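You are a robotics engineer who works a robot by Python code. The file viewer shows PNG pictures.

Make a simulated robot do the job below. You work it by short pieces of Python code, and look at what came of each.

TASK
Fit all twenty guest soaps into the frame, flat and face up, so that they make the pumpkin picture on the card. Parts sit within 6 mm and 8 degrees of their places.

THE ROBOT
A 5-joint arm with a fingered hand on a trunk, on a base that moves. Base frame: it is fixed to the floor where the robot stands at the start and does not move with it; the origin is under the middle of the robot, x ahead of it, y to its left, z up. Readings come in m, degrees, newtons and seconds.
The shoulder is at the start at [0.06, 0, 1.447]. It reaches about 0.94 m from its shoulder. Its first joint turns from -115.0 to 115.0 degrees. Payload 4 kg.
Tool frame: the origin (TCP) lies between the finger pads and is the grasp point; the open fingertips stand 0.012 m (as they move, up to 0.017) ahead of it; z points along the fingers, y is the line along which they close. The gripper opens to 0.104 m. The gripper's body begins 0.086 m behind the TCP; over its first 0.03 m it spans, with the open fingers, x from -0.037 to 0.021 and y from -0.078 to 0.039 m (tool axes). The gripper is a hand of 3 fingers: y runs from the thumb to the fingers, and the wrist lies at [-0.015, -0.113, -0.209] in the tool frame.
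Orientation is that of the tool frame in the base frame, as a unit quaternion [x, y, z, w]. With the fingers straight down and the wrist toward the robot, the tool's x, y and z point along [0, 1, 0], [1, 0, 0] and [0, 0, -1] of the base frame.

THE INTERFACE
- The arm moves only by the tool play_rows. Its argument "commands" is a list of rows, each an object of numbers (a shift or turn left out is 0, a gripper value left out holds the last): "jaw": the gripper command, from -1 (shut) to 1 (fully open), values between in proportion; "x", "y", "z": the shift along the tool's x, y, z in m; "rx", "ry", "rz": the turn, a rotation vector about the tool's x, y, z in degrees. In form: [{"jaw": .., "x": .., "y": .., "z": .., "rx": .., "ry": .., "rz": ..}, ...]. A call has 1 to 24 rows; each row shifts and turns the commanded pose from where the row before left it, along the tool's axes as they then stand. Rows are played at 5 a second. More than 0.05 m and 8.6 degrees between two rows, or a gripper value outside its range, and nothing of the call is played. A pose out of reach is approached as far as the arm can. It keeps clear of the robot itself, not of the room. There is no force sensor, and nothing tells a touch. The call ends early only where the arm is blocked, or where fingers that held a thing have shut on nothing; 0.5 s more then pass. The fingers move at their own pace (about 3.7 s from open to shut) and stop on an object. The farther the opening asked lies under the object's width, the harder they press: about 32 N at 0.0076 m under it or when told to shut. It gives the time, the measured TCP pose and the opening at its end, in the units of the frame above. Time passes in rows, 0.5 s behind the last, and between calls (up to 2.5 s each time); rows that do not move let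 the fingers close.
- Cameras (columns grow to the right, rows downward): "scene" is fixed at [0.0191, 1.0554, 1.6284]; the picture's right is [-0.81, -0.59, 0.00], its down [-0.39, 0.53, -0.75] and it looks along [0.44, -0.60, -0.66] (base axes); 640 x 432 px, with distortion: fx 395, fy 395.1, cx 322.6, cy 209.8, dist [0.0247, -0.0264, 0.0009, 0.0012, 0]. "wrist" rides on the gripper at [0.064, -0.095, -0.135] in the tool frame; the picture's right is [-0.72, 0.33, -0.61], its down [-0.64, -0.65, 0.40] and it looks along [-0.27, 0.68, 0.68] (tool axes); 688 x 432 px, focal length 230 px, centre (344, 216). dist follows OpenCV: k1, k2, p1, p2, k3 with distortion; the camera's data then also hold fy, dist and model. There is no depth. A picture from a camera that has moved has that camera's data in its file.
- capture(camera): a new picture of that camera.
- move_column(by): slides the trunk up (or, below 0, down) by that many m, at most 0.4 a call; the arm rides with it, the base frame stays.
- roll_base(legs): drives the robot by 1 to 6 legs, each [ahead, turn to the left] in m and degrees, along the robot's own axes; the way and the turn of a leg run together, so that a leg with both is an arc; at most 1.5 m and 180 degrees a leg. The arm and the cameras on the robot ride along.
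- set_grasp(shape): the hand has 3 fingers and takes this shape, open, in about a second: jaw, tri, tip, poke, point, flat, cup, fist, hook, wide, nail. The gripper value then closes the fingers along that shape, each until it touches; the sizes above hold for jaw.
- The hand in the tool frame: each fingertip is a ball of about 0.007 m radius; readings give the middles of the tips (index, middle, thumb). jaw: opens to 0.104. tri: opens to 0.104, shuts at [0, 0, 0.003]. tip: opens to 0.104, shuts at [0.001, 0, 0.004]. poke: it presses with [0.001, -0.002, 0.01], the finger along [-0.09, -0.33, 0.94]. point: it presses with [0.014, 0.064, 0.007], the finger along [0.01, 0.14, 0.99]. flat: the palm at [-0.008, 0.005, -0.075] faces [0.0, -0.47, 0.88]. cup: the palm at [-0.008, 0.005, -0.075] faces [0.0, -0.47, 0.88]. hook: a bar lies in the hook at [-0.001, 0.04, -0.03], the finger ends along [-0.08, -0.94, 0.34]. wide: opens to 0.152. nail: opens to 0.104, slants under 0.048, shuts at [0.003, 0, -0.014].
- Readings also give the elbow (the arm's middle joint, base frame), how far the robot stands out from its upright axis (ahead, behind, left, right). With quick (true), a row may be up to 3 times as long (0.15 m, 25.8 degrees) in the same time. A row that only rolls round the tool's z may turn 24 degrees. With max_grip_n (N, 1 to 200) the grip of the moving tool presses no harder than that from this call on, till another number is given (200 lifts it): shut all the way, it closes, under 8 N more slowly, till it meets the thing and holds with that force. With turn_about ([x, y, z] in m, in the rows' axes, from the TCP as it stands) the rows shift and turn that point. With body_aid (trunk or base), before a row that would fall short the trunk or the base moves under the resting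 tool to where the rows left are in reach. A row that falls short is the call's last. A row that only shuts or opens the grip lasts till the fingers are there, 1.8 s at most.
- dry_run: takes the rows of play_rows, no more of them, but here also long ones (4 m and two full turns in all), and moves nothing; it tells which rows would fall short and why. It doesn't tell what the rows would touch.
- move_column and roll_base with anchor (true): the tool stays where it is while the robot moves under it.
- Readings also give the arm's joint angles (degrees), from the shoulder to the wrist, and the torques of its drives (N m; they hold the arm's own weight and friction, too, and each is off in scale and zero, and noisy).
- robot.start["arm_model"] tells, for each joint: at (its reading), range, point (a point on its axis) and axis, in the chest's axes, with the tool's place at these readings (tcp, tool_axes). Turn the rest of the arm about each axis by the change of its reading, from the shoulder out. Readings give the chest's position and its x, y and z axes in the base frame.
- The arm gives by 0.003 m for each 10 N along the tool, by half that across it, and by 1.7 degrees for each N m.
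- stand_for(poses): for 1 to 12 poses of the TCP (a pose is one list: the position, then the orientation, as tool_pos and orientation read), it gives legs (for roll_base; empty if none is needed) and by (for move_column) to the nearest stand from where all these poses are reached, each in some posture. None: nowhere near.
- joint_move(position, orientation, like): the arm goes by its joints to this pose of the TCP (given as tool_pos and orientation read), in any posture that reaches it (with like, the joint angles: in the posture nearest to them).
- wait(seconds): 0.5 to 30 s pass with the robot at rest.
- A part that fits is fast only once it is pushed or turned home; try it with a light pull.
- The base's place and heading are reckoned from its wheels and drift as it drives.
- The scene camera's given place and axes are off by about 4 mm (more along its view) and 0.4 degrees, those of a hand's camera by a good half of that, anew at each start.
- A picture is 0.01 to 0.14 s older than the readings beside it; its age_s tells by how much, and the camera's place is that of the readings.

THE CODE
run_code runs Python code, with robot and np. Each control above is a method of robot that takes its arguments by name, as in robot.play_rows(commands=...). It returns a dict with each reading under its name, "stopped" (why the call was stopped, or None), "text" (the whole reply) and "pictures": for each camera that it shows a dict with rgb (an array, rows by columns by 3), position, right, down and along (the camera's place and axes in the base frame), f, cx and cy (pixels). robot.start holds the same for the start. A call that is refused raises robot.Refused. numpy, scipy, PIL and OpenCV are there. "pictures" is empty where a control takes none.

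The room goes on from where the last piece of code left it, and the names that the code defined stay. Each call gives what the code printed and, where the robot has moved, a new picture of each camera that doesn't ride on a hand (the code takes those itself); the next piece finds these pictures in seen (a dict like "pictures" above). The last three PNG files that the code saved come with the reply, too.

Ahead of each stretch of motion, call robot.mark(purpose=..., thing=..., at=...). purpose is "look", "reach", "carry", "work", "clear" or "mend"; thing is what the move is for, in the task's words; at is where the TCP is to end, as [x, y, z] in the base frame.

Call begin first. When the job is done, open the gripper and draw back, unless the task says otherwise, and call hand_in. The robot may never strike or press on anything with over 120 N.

Request:
begin()

```text
The code runs in /workdir/runs/start0.
t: 0.0
tool_pos: [0.1377, 0.2727, 0.9552]
orientation: [0.178, 0.953, 0.246, 0.023]
gripper_width: 0.1035
shape: jaw
fingertips: [[0.0068, 0.0585, 0.0036], [-0.0115, 0.0593, 0.0034], [0.0002, -0.0597, 0.0021]]
joint angles: [-70.5, 100.8, 0.0, 128.0, 0.0, -114.5, 2.7]
joint torques: [1.17, -14.55, -0.31, 4.02, 0.06, -1.22, -0.05]
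elbow: [0.1663, 0.3053, 1.3427]
trunk travel left (down, up): [-0.96, 0.03]
robot x, y, heading: [0.003, -0.0009, -0.1]
stands out: [0.286, 0.286, 0.39, 0.326]
chest position: [0.0003, 0.0004, 1.4466]
chest axes: [[1.0, 0.0, 0.0], [0.0, 1.0, -0.0002], [0.0, 0.0002, 1.0]]
at 0 s; pictures: scene
```

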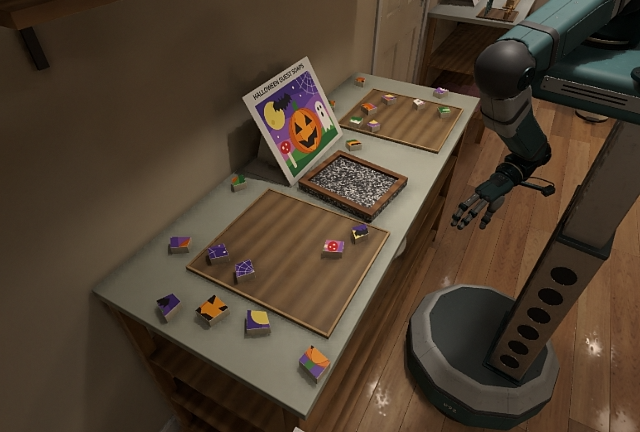

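```python
import json
from PIL import Image
s=robot.start
for k,v in s.items():
    if k!='pictures': print(k, v)
for k,p in s['pictures'].items():
    print(k,{a:b for a,b in p.items() if a!='rgb'})
print([a for a in dir(robot) if not a.startswith('_')])
r=robot.capture(camera='wrist')
print(r['text'])
p=r['pictures']['wrist'];print({a:b for a,b in p.items() if a!='rgb'})
Image.fromarray(p['rgb']).save('w0.png')
Image.fromarray(s['pictures']['scene']['rgb']).resize((1920,1296),Image.LANCZOS).save('s0.png')
```

```text
stopped None
text t: 0.0
tool_pos: [0.1377, 0.2727, 0.9552]
orientation: [0.178, 0.953, 0.246, 0.023]
gripper_width: 0.1035
shape: jaw
fingertips: [[0.0068, 0.0585, 0.0036], [-0.0115, 0.0593, 0.0034], [0.0002, -0.0597, 0.0021]]
joint angles: [-70.5, 100.8, 0.0, 128.0, 0.0, -114.5, 2.7]
joint torques: [1.17, -14.55, -0.31, 4.02, 0.06, -1.22, -0.05]
elbow: [0.1663, 0.3053, 1.3427]
trunk travel left (down, up): [-0.96, 0.03]
robot x, y, heading: [0.003, -0.0009, -0.1]
stands out: [0.286, 0.286, 0.39, 0.326]
chest position: [0.0003, 0.0004, 1.4466]
chest axes: [[1.0, 0.0, 0.0], [0.0, 1.0, -0.0002], [0.0, 0.0002, 1.0]]
t 0.0
tool_pos [0.1377, 0.2727, 0.9552]
orientation [0.178, 0.953, 0.246, 0.023]
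gripper_width 0.1035
shape jaw
fingertips [[0.0068, 0.0585, 0.0036], [-0.0115, 0.0593, 0.0034], [0.0002, -0.0597, 0.0021]]
joint angles [-70.5, 100.8, 0.0, 128.0, 0.0, -114.5, 2.7]
joint torques [1.17, -14.55, -0.31, 4.02, 0.06, -1.22, -0.05]
elbow [0.1663, 0.3053, 1.3427]
trunk travel left (down, up) [-0.96, 0.03]
robot x, y, heading [0.003, -0.0009, -0.1]
stands out [0.286, 0.286, 0.39, 0.326]
chest position [0.0003, 0.0004, 1.4466]
chest axes [[1.0, 0.0, 0.0], [0.0, 1.0, -0.0002], [0.0, 0.0002, 1.0]]
arm_model {'at': [-70.51, 100.85, 0.0, 128.04, 0.0, -114.46, 2.7], 'range': [[-112.0, 112.0], [-18.0, 155.0], [0.0, 0.0], [2.0, 147.0], [0.0, 0.0], [-115.0, 115.0], [-172.0, 172.0]], 'point': [[0.06, -0.0003, -0.0999], [0.06, -0.0003, 0.0001], [0.0934, 0.094, -0.0191], [0.1689, 0.3073, -0.1004], [0.1486, 0.2499, -0.2032], [0.0879, 0.0787, -0.3618], [0.1092, 0.1387, -0.3908]], 'axis': [[0.0, 0.0002, -1.0], [-0.9427, 0.3337, 0.0001], [0.0, 0.0, 0.0], [-0.9427, 0.3337, 0.0001], [0.0, 0.0, 0.0], [-0.9427, 0.3337, 0.0001], [0.3038, 0.8584, -0.4134]], 'slides': [False, False, False, False, False, False, False], 'tcp': [0.1389, 0.2728, -0.4906], 'tool_axes': [[-0.9351, 0.3517, 0.043], [0.3285, 0.8149, 0.4776], [0.1329, 0.4608, -0.8775]]}
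scene {'position': array([0.0191, 1.0554, 1.6284]), 'right': array([-0.8053, -0.5928,  0.    ]), 'down': array([-0.3923,  0.5329, -0.7497]), 'along': array([ 0.4445, -0.6038, -0.6618]), 'f': 395.0, 'cx': 322.6, 'cy': 209.8, 'fy': 395.1, 'dist': array([ 0.0247, -0.0264,  0.0009,  0.0012,  0.    ]), 'model': 'radial', 'age_s': 0.102}
wrist {'position': array([0.0285, 0.1572, 1.032 ]), 'right': array([ 0.6975, -0.2704,  0.6637]), 'down': array([ 0.4386, -0.5713, -0.6937]), 'along': array([ 0.5667,  0.7749, -0.2798]), 'f': 230.4, 'cx': 344.0, 'cy': 216.0, 'age_s': 0.074}
['Refused', 'start']
taken
{'position': array([0.0285, 0.1572, 1.032 ]), 'right': array([ 0.6975, -0.2704,  0.6637]), 'down': array([ 0.4386, -0.5713, -0.6937]), 'along': array([ 0.5667,  0.7749, -0.2798]), 'f': 230.4, 'cx': 344.0, 'cy': 216.0, 'age_s': 0.074}
at 0 s; pictures: w0.png, s0.png
```

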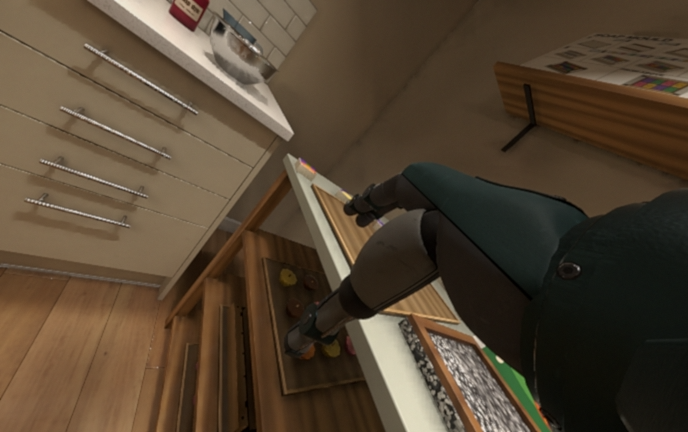

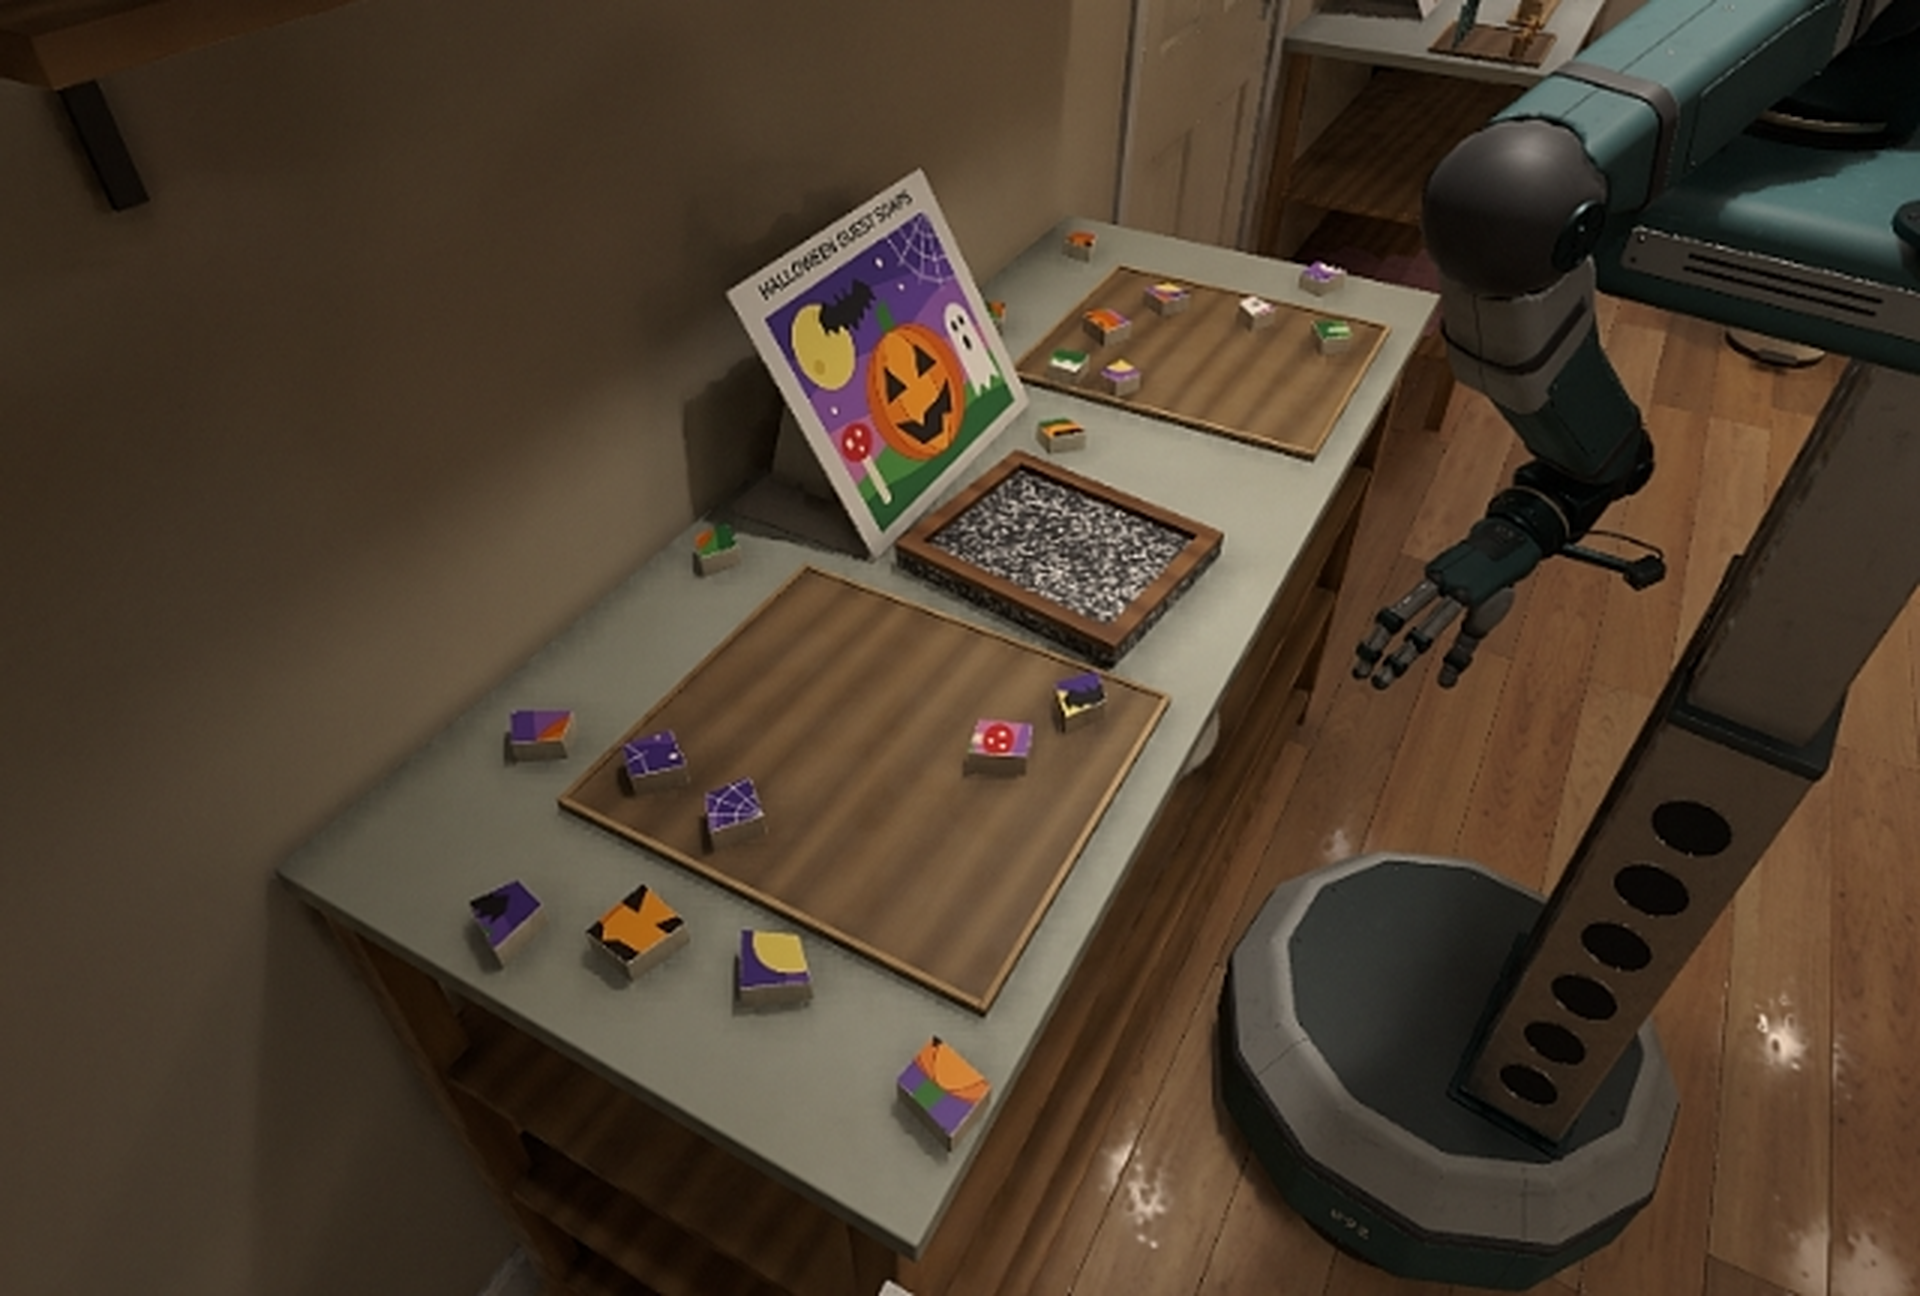

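```python
import cv2, time
from scipy.spatial.transform import Rotation as Rot
from scipy.optimize import least_squares
np.set_printoptions(precision=4,suppress=True,linewidth=160)
def camR(p):
    R=np.array([p['right'],p['down'],p['along']],float).T
    u,_,vt=np.linalg.svd(R); return u@vt
def camK(p): return np.array([[p['f'],0,p['cx']],[0,p.get('fy',p['f']),p['cy']],[0,0,1.]])
def proj(p,X):
    X=np.asarray(X,float); sh=X.shape[:-1]
    c=(X.reshape(-1,3)-p['position'])@camR(p)
    x=c[:,0]/c[:,2];y=c[:,1]/c[:,2]
    d=p.get('dist')
    if d is not None:
        r2=x*x+y*y; k=1+d[0]*r2+d[1]*r2*r2+d[4]*r2**3
        x,y=x*k+2*d[2]*x*y+d[3]*(r2+2*x*x), y*k+d[2]*(r2+2*y*y)+2*d[3]*x*y
    uv=np.stack([p['f']*x+p['cx'],p.get('fy',p['f'])*y+p['cy']],-1)
    uv[c[:,2]<=0.005]=-1e4
    return uv.reshape(sh+(2,))
def ray(p,uv):
    uv=np.asarray(uv,float).reshape(-1,1,2)
    n=cv2.undistortPoints(uv,camK(p),np.asarray(p.get('dist',np.zeros(5)),float)).reshape(-1,2)
    d=np.c_[n,np.ones(len(n))]@camR(p).T
    return d/np.linalg.norm(d,axis=1,keepdims=True)
def onz(p,uv,z):
    d=ray(p,uv); t=(z-p['position'][2])/d[:,2]
    return p['position']+d*t[:,None]
def tri(obs):
    A=np.zeros((3,3));b=np.zeros(3)
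    for p,uv in obs:
        d=ray(p,uv)[0];M=np.eye(3)-np.outer(d,d);A+=M;b+=M@p['position']
    X=np.linalg.solve(A,b)
    return X,[ (proj(p,X)-uv).round(1) for p,uv in obs]
def crop(img,x0,y0,x1,y1,s,name,grid=10):
    from PIL import ImageDraw
    im=Image.fromarray(np.clip(img[y0:y1,x0:x1],0,255).astype(np.uint8)).resize(((x1-x0)*s,(y1-y0)*s),Image.BICUBIC)
    d=ImageDraw.Draw(im)
    if grid:
        for x in range((x0//grid+1)*grid,x1,grid):
            X=(x-x0+.5)*s; d.line([X,0,X,8],fill=(0,255,255)); d.text((X+2,8),str(x),fill=(0,255,255))
        for y in range((y0//grid+1)*grid,y1,grid):
            Y=(y-y0+.5)*s; d.line([0,Y,8,Y],fill=(0,255,255)); d.text((10,Y-4),str(y),fill=(0,255,255))
    im.save(name)
def avgcap(cam,n=8):
    ps=[robot.capture(camera=cam)['pictures'][cam] for i in range(n)]
    p=dict(ps[-1]); a=np.array([q['rgb'] for q in ps],float); p['rgb']=a.mean(0).round().astype(np.uint8); p['sd']=a.std(0).mean()
    return p
S0=avgcap('scene');W0=avgcap('wrist');print(S0['sd'],W0['sd'])
crop(W0['rgb'],270,140,560,432,4,'a.png',20)
crop(S0['rgb'],230,45,420,230,7,'b.png')
crop(S0['rgb'],320,65,490,160,9,'c.png')
```

```text
0.6898433965198163 3.6828668553051624
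at 0 s; pictures: a.png, b.png, c.png
```

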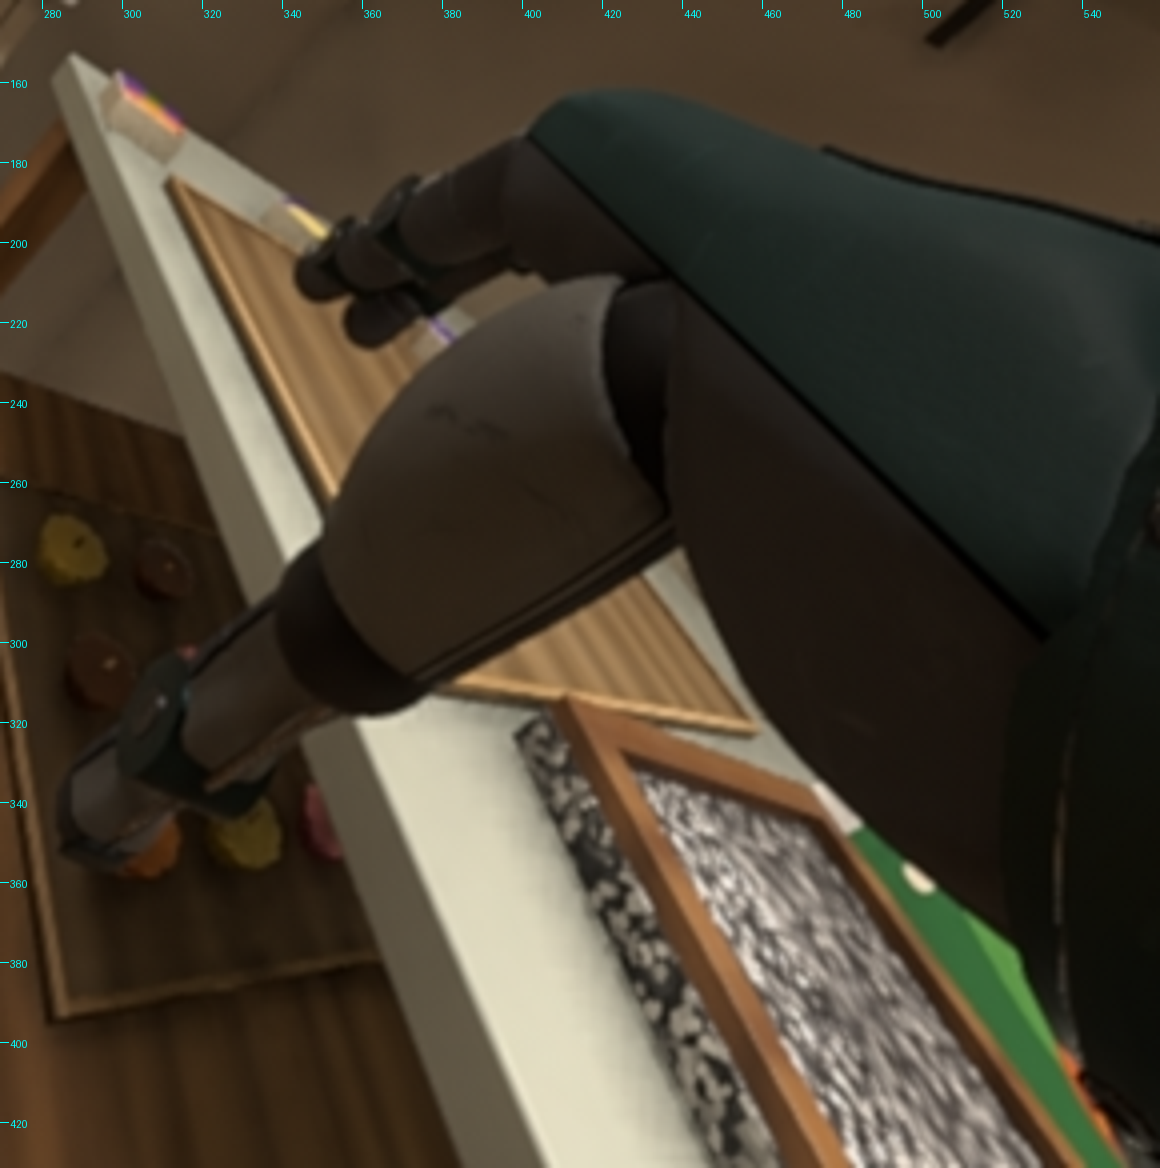

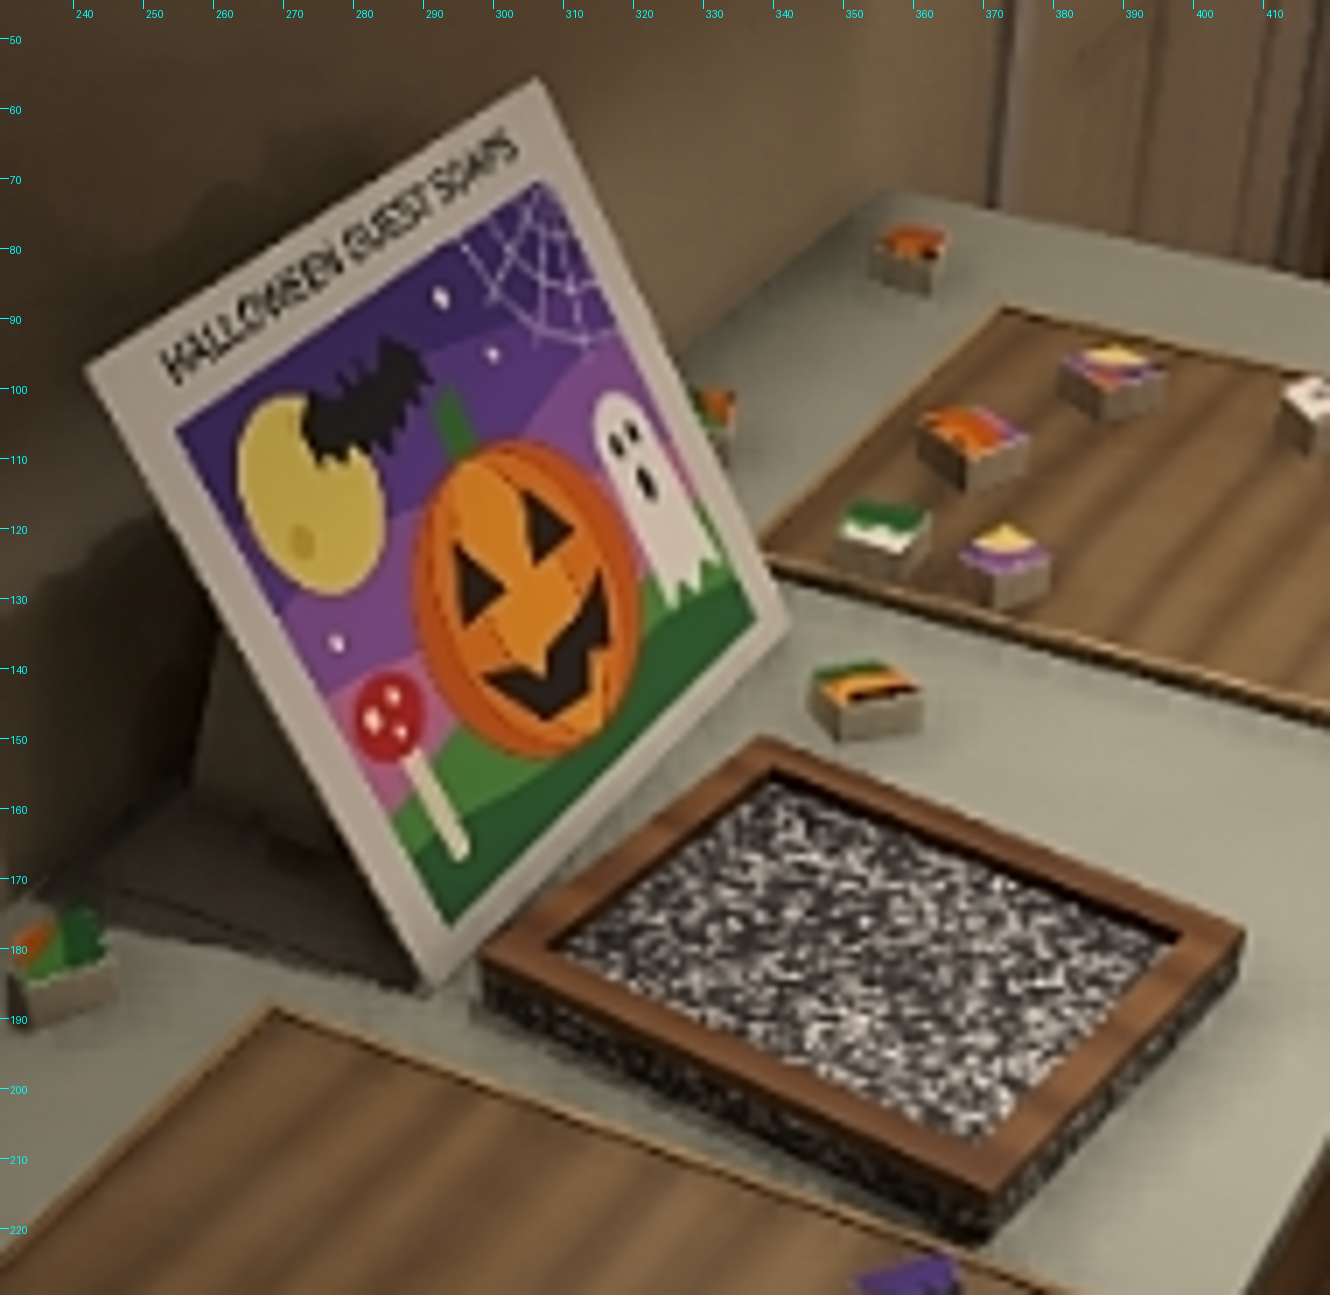

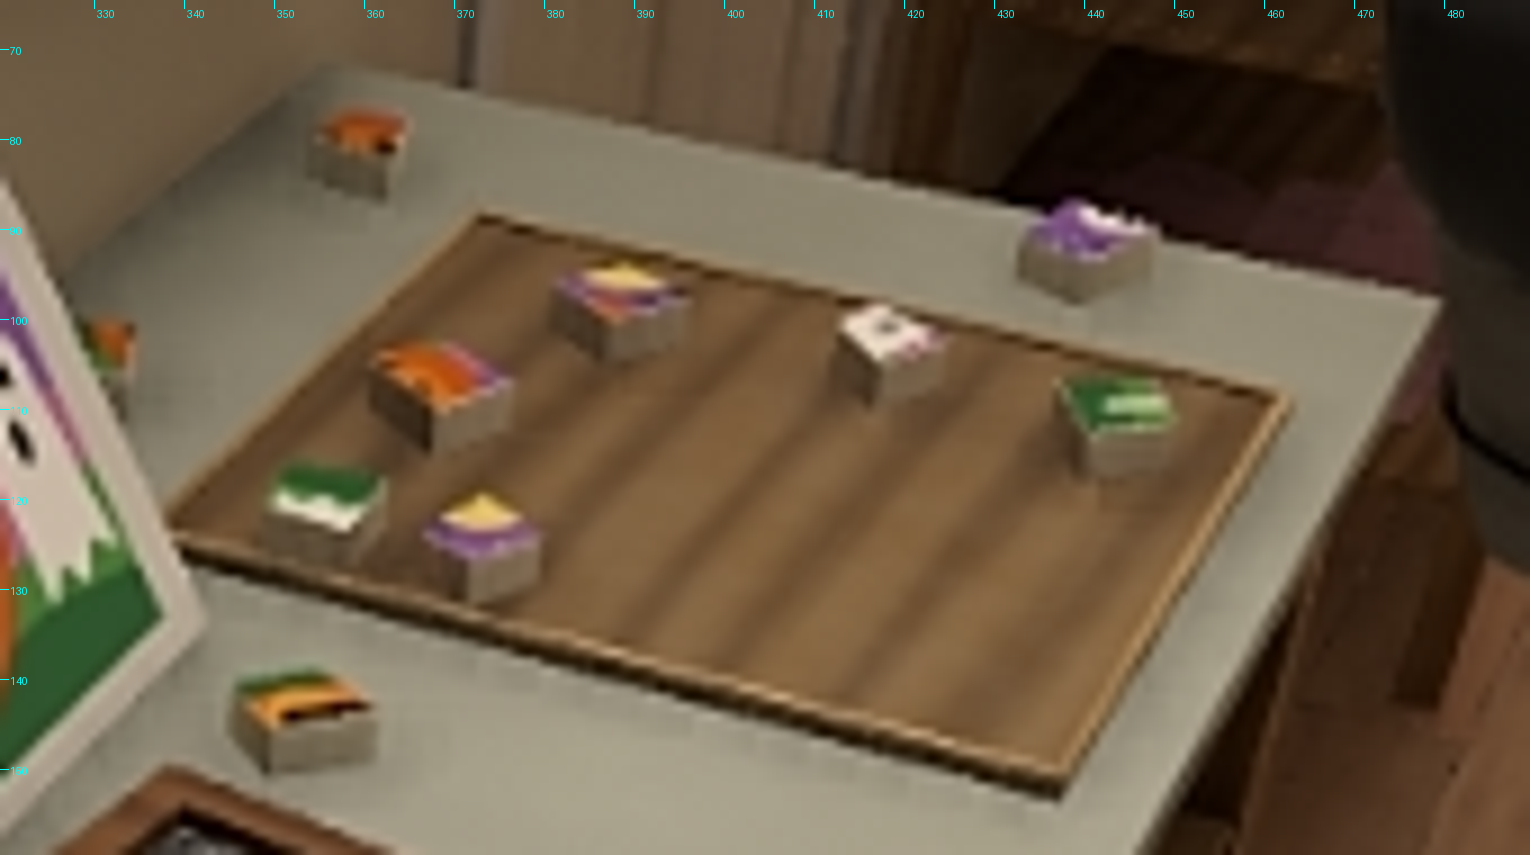

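```python
def cp(x0,y0,s,pts): return np.array(pts,float)/s+[x0-.5,y0-.5]
A=lambda pts:cp(270,140,4,pts);B=lambda pts:cp(230,45,7,pts);C=lambda pts:cp(320,65,9,pts);F=lambda pts:cp(0,0,3,pts)
print('table corner',tri([(W0,A([72,52])),(S0,F([918,1248]))]))
print('tray corner',tri([(W0,A([171,175])),(S0,F([985,1010]))]))
print('tray corner2',tri([(W0,A([762,728])),(S0,F([808,566]))]))
print('frame top',tri([(W0,A([567,697])),(S0,B([990,1190]))]))
print('frame bot',tri([(W0,A([514,737])),(S0,B([982,1247]))]))
print('frame inner',tri([(W0,A([620,748])),(S0,B([980,1142]))]))
crop(S0['rgb'],140,160,400,400,6,'a.png')
```

```text
table corner (array([0.218 , 0.8355, 0.862 ]), [array([0.9, 0.4]), array([1. , 1.4])])
tray corner (array([0.2744, 0.6864, 0.8719]), [array([1.5, 0.4]), array([1. , 1.7])])
tray corner2 (array([0.7162, 0.3871, 0.8729]), [array([1.3, 0.1]), array([-0.,  1.])])
frame top (array([0.3898, 0.3255, 0.8924]), [array([2.8, 0.3]), array([0.2, 1.6])])
frame bot (array([0.3902, 0.3262, 0.8624]), [array([2.5, 0.3]), array([0.3, 1.4])])
frame inner (array([0.4072, 0.3052, 0.8946]), [array([2.8, 0.3]), array([0.1, 1.5])])
at 0 s; pictures: a.png
```

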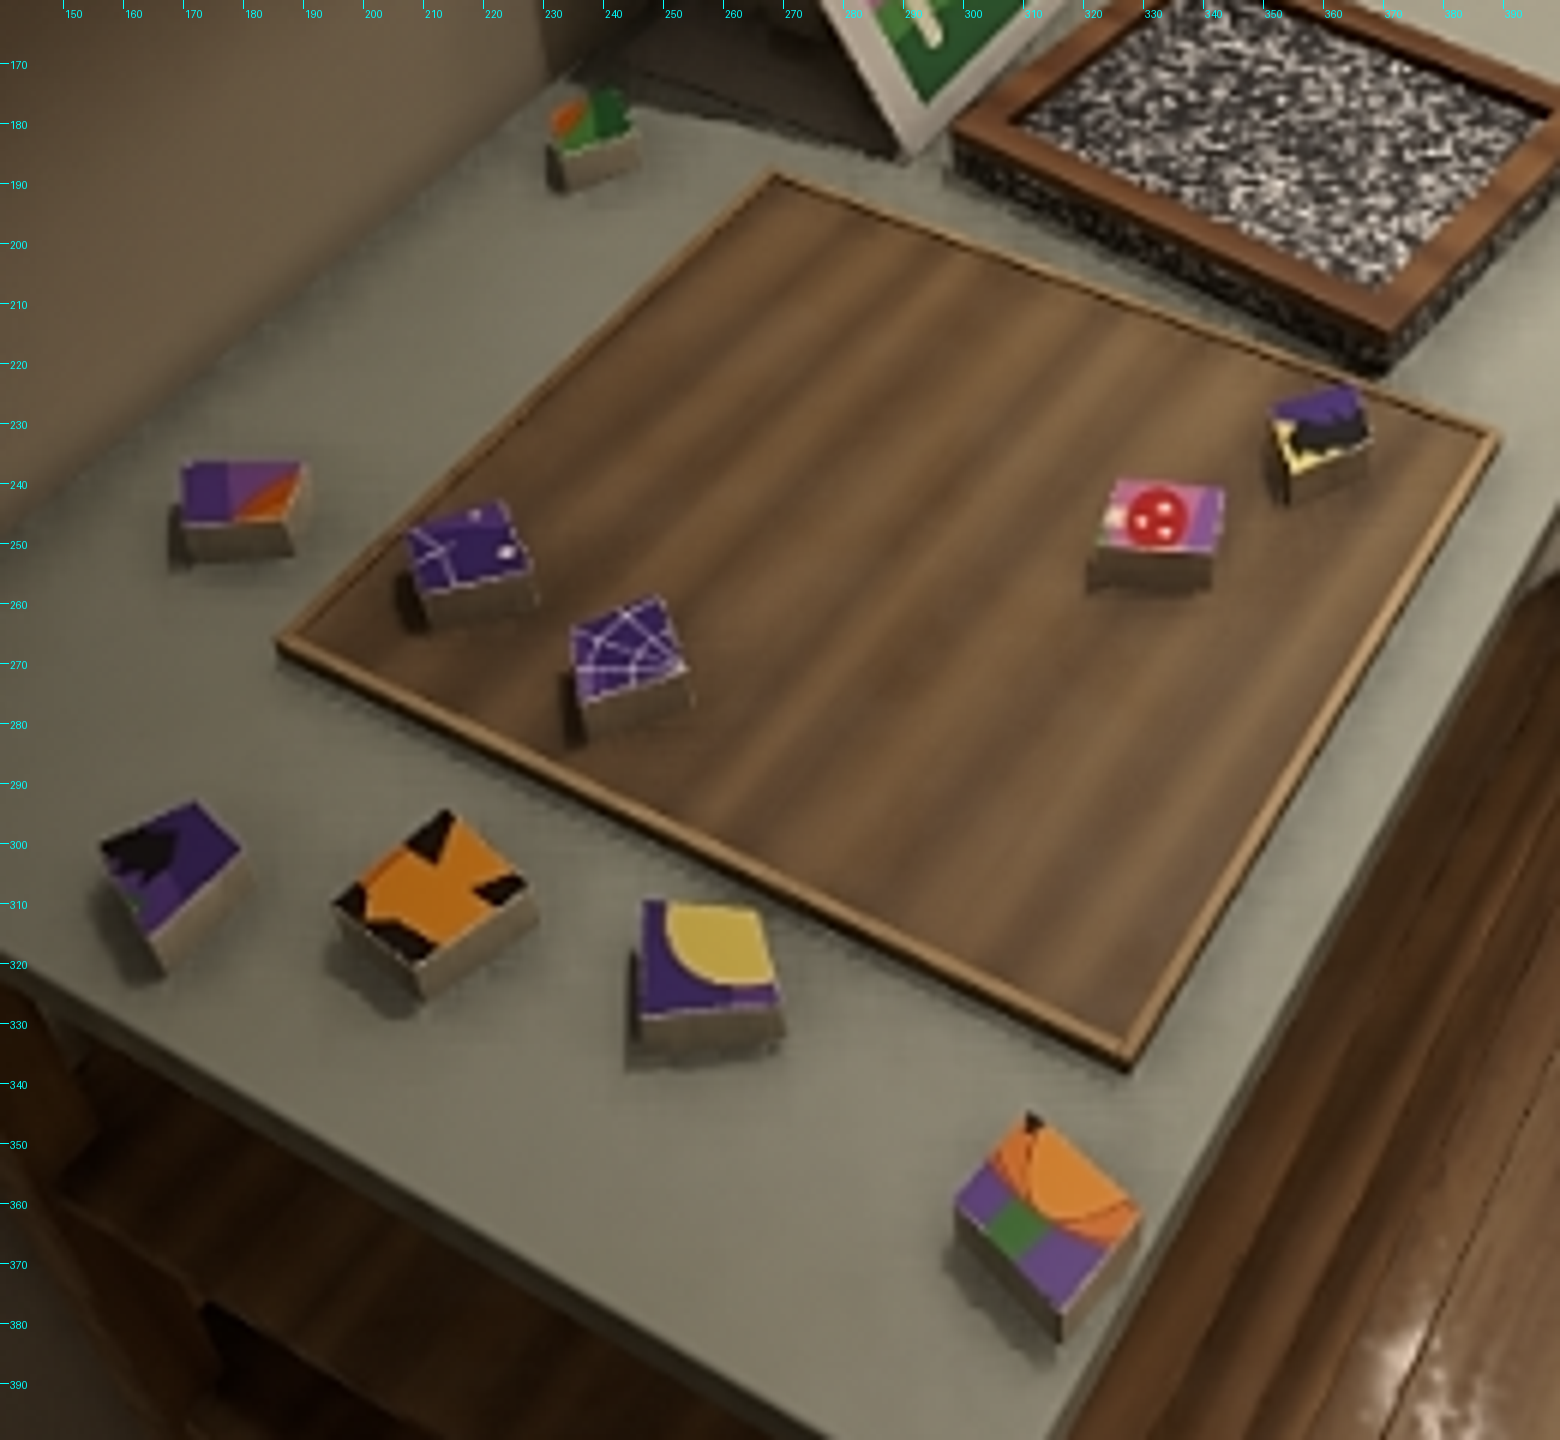

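```python
from PIL import ImageDraw
ZT=0.862
def topview(p,z,xr,yr,res,name=None,grid=0.1,interp=cv2.INTER_CUBIC):
    # image up = +x, image right = -y
    xs=np.arange(xr[1],xr[0],-res); ys=np.arange(yr[1],yr[0],-res)
    X,Y=np.meshgrid(xs,ys,indexing='ij')
    uv=proj(p,np.stack([X,Y,np.full_like(X,z)],-1)).astype(np.float32)
    im=cv2.remap(p['rgb'],uv[...,0],uv[...,1],interp)
    if name:
        I=Image.fromarray(im);d=ImageDraw.Draw(I)
        for x in np.arange(np.ceil(xr[0]/grid)*grid,xr[1],grid):
            r=(xr[1]-x)/res; d.line([0,r,10,r],fill=(0,255,255)); d.text((12,r-4),'%.2f'%x,fill=(0,255,255))
        for y in np.arange(np.ceil(yr[0]/grid)*grid,yr[1],grid):
            c=(yr[1]-y)/res; d.line([c,0,c,10],fill=(0,255,255)); d.text((c+2,10),'%.2f'%y,fill=(0,255,255))
        I.save(name)
    return im
topview(S0,ZT+0.022,(0.1,1.0),(-0.65,1.0),0.001,'a.png')
print('table',onz(S0,np.vstack([F([918,1248]),F([277,870]),C([1443,299]),C([325,62])]),ZT))
fo=onz(S0,B([[990,1190],[1246,932],[762,733],[480,950]]),0.893);print(fo,np.linalg.norm(fo-np.roll(fo,1,0),axis=1))
fi=onz(S0,B([[980,1142],[1183,936],[773,766],[546,947]]),0.893);print(fi,np.linalg.norm(fi-np.roll(fi,1,0),axis=1))
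D=lambda pts:cp(140,160,6,pts)
for q in ([[1030,1109],[1143,1213],[1061,1312],[953,1200]],[[643,899],[757,908],[781,1003],[638,1015]],[[449,809],[531,884],[416,964],[331,902]],[[195,800],[243,849],[148,938],[98,848]],[[1115,478],[1226,487],[1217,555],[1094,548]]):
    t=onz(S0,D(q),ZT+0.022);print(t.mean(0),np.linalg.norm(t-np.roll(t,1,0),axis=1))
cq=B([[174,430],[543,178],[757,617],[451,928]])
H=cv2.getPerspectiveTransform(np.float32([[0,0],[1000,0],[1000,1000],[0,1000]]),cq.astype(np.float32))
card=cv2.warpPerspective(S0['rgb'],H,(1000,1000),flags=cv2.INTER_CUBIC|cv2.WARP_INVERSE_MAP)
Image.fromarray(card).save('b.png')
cb=onz(S0,B([[428,992],[792,630]]),ZT);print('card bottom',cb)
```

```text
table [[ 0.2209  0.8347  0.862 ]
 [ 0.8067  0.9121  0.862 ]
 [ 0.4219 -0.6292  0.862 ]
 [ 1.006  -0.5544  0.862 ]]
[[0.3934 0.3208 0.893 ]
 [0.3907 0.1076 0.893 ]
 [0.6546 0.1018 0.893 ]
 [0.6552 0.3185 0.893 ]] [0.2618 0.2132 0.2639 0.2167]
[[0.4117 0.2983 0.893 ]
 [0.4117 0.1267 0.893 ]
 [0.6339 0.1224 0.893 ]
 [0.6332 0.2996 0.893 ]] [0.2216 0.1716 0.2223 0.1772]
[0.2653 0.7503 0.884 ] [0.0411 0.0532 0.0425 0.0522]
[0.4225 0.7475 0.884 ] [0.0483 0.0426 0.0414 0.0503]
[0.5234 0.7864 0.884 ] [0.0541 0.0504 0.0488 0.0453]
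[0.6125 0.8348 0.884 ] [0.0372 0.0332 0.0454 0.0497]
[0.414  0.4722 0.884 ] [0.0424 0.0487 0.0403 0.0522]
card bottom [[ 0.6812  0.3255  0.862 ]
 [ 0.7256 -0.0306  0.862 ]]
at 0 s; pictures: a.png, b.png
```

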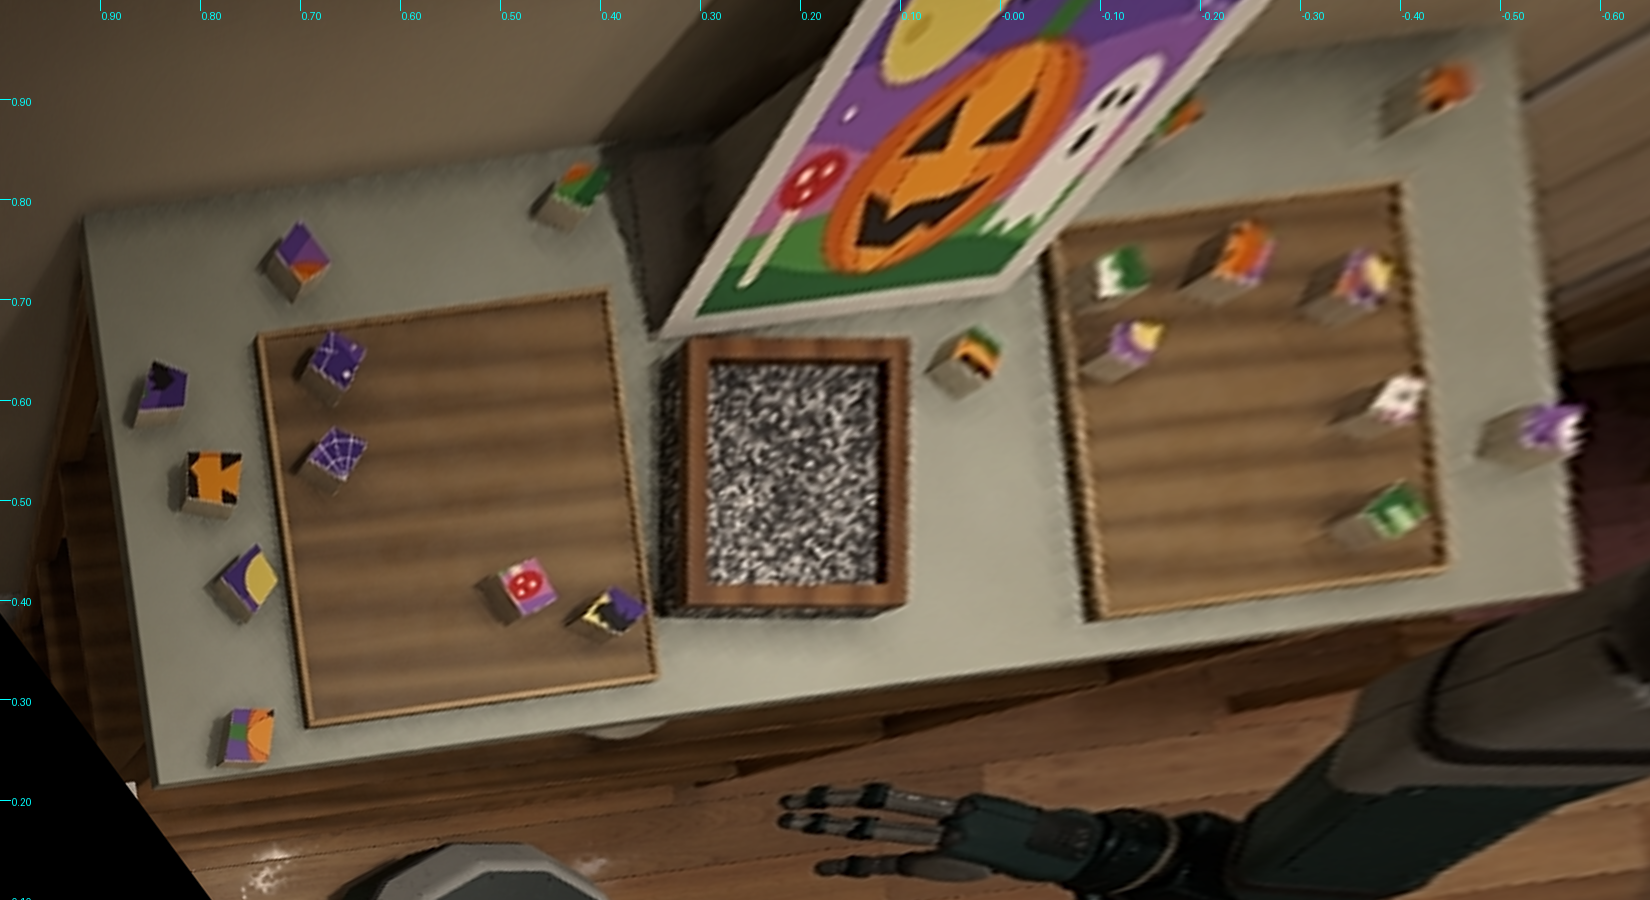

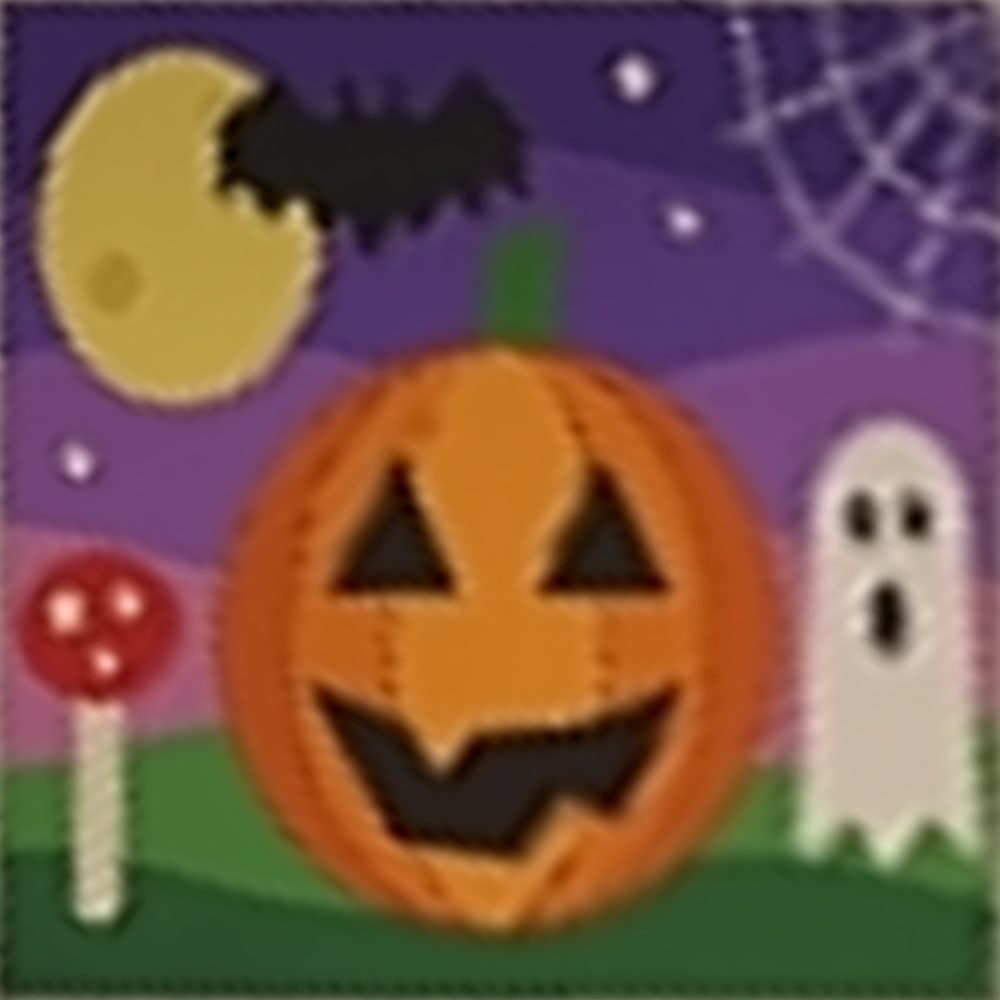

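```python
from scipy import ndimage as ndi
PW,PH=0.22,0.176
cardm=cv2.resize(card,(440,352),interpolation=cv2.INTER_AREA).astype(np.float32) # 0.5mm/px
def samp(img,uv):
    uv=np.asarray(uv); sh=uv.shape[:-1]; u=uv.reshape(-1,2)
    return np.stack([ndi.map_coordinates(img[...,k].astype(float),[u[:,1],u[:,0]],order=1,mode='nearest') for k in range(img.shape[2])],-1).reshape(sh+(img.shape[2],))
def R2(a): c,s=np.cos(a),np.sin(a); return np.array([[c,-s],[s,c]])
clicks={
(0,0):(D([[643,899],[757,908],[781,1003],[638,1015]]),0),
(0,1):(D([[1268,405],[1352,381],[1374,441],[1292,474]]),1),
(0,2):(D([[195,800],[243,849],[148,938],[98,848]]),0),
(0,3):(D([[406,527],[502,499],[531,568],[420,593]]),1),
(0,4):(D([[569,626],[661,595],[690,671],[577,703]]),1),
(1,0):(C([[424,532],[484,491],[541,535],[474,562]]),1),
(1,1):(C([[552,282],[623,260],[692,298],[616,324]]),1),
(1,2):(D([[1030,1109],[1143,1213],[1061,1312],[953,1200]]),0),
(1,3):(D([[181,460],[305,460],[286,520],[179,523]]),0),
(1,4):(C([[1021,229],[1074,197],[1160,226],[1080,260]]),0),
(2,0):(D([[1115,478],[1226,487],[1217,555],[1094,548]]),1),
(2,1):(C([[309,142],[339,108],[410,112],[391,156]]),0),
(2,2):(D([[449,809],[531,884],[416,964],[331,902]]),0),
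(2,3):(C([[368,358],[447,337],[516,381],[437,408]]),1),
(2,4):(C([[836,320],[882,299],[950,338],[878,362]]),1),
(3,0):(C([[1056,377],[1152,374],[1184,424],[1087,434]]),1),
(3,1):(D([[548,103],[621,87],[637,134],[557,155]]),0),
(3,2):(C([[229,682],[320,667],[378,712],[265,727]]),0),
(3,4):(C([[282,464],[388,468],[354,534],[262,513]]),1),
}
from matplotlib.path import Path
```

```text
Traceback (most recent call last):
  File "code5", line 30, in <module>
    from matplotlib.path import Path
ModuleNotFoundError: No module named 'matplotlib'
at 0 s; pictures: none, as the robot has not moved
```

```python
def ccw(q):
    q=np.array(q); a=np.sum(q[:,0]*np.roll(q[:,1],-1)-q[:,1]*np.roll(q[:,0],-1))
    return q if a>0 else q[::-1]
def inside_d(q,P):
    # signed distance (positive inside) for a convex ccw polygon
    e=np.roll(q,-1,0)-q; n=np.c_[-e[:,1],e[:,0]]; n/=np.linalg.norm(n,axis=1,keepdims=True)
    return np.min(np.einsum('...kj,kj->...k',P[...,None,:]-q,n),-1)
cardb=cv2.GaussianBlur(cardm,(0,0),2.5)
def pic2card(P): return np.stack([(P[...,0]+PW/2)/0.0005-.5,(PH/2-P[...,1])/0.0005-.5],-1)
def cellc(k): return np.array([(k[1]-2)*0.044,(1.5-k[0])*0.044])
init={}
def match(k,kk):
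    uv,t=clicks[k]; z=ZT+0.024+0.004*t
    q=ccw(onz(S0,uv,z)[:,:2]); c=q.mean(0)
    u0=np.floor(uv.min(0)).astype(int);u1=np.ceil(uv.max(0)).astype(int)
    U=np.stack(np.meshgrid(np.arange(u0[0],u1[0]+1),np.arange(u0[1],u1[1]+1)),-1).reshape(-1,2)
    U=U[inside_d(ccw(uv),U.astype(float))>0.8]
    col=S0['rgb'][U[:,1],U[:,0]].astype(float); P=onz(S0,U,z)[:,:2]-c
    off=np.stack(np.meshgrid(np.arange(-.01,.0101,.001),np.arange(-.01,.0101,.001)),-1).reshape(-1,2)+cellc(kk)
    best=[]
    for a in np.arange(-180,180,3):
        Q=P@R2(np.radians(a))
        m=pic2card(Q[None]+off[:,None]).astype(np.float32)
        v=cv2.remap(cardb,m[...,0],m[...,1],cv2.INTER_LINEAR,borderMode=cv2.BORDER_REPLICATE)
        g=np.clip((v*col).sum((1,2))/(v*v).sum((1,2)),0.8,1.4)
        e=np.sqrt(((v*g[:,None,None]-col)**2).mean((1,2))); i=e.argmin(); best.append((e[i],a,off[i],g[i]))
    b=min(best,key=lambda t:t[0])
    return dict(c=c,q=q,z=z,err=b[0],psi=b[1],pc=b[2],g=b[3],tray=t)
for k in clicks:
    m=match(k,k);init[k]=m;print(k,m['c'],round(m['err'],1),m['psi'],m['pc']-cellc(k),round(m['g'],2))
for k,kk in (((2,1),(2,3)),((2,3),(2,1)),((3,1),(3,3))):
    m=match(k,kk);print(k,kk,round(m['err'],1),m['psi'],m['pc']-cellc(kk))
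I=Image.fromarray(cardm.astype(np.uint8)).resize((1100,880));d=ImageDraw.Draw(I)
for k,m in init.items():
    Q=(m['q']-m['c'])@R2(np.radians(m['psi']))+m['pc']; u=(pic2card(Q)+.5)*2.5
    d.line([tuple(x) for x in np.vstack([u,u[:1]])],fill=(0,255,255),width=2)
I.save('a.png')
```

```text
(0, 0) [0.4214 0.7484] 8.9 -48 [ 0.001 -0.001] 1.05
(0, 1) [0.3863 0.3894] 11.7 -120 [0.002 0.002] 1.4
(0, 2) [0.6109 0.8354] 5.7 174 [0.002 0.001] 0.8
(0, 3) [0.6379 0.6651] 11.7 51 [ 0.002 -0.   ] 0.88
(0, 4) [0.5441 0.6651] 19.3 150 [0.004 0.002] 1.01
(1, 0) [ 0.6535 -0.1245] 18.9 -105 [-0.003  0.001] 1.18
(1, 1) [ 0.716  -0.3537] 25.1 153 [-0.004  0.005] 1.09
(1, 2) [0.2646 0.7511] 12.7 0 [0.001 0.002] 1.09
(1, 3) [0.7452 0.6986] 7.7 -45 [ 0.003 -0.   ] 0.8
(1, 4) [ 0.5742 -0.5503] 14.3 9 [ 0.008 -0.006] 1.08
(2, 0) [0.4109 0.4769] 11.4 120 [-0.003  0.002] 1.17
(2, 1) [ 0.914  -0.4439] 9.6 114 [-0.001 -0.003] 0.82
(2, 2) [0.5221 0.7872] 11.5 -177 [-0.004 -0.002] 0.84
(2, 3) [ 0.7411 -0.2369] 15.6 -114 [ 0.006 -0.007] 1.01
(2, 4) [ 0.5993 -0.39  ] 12.6 162 [-0.    -0.003] 1.12
(3, 0) [ 0.4856 -0.3865] 12.1 129 [-0.003 -0.   ] 1.13
(3, 1) [0.8144 0.419 ] 6.6 -30 [-0.    -0.003] 0.8
(3, 2) [0.6469 0.0244] 18.2 54 [-0.003 -0.004] 1.13
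(3, 4) [ 0.7233 -0.1106] 10.4 15 [-0.     0.001] 1.06
(2, 1) (2, 3) 8.9 -84 [-0. -0.]
(2, 3) (2, 1) 10.9 75 [-0.007  0.003]
(3, 1) (3, 3) 13.7 -87 [-0.009 -0.008]
at 0 s; pictures: a.png
```

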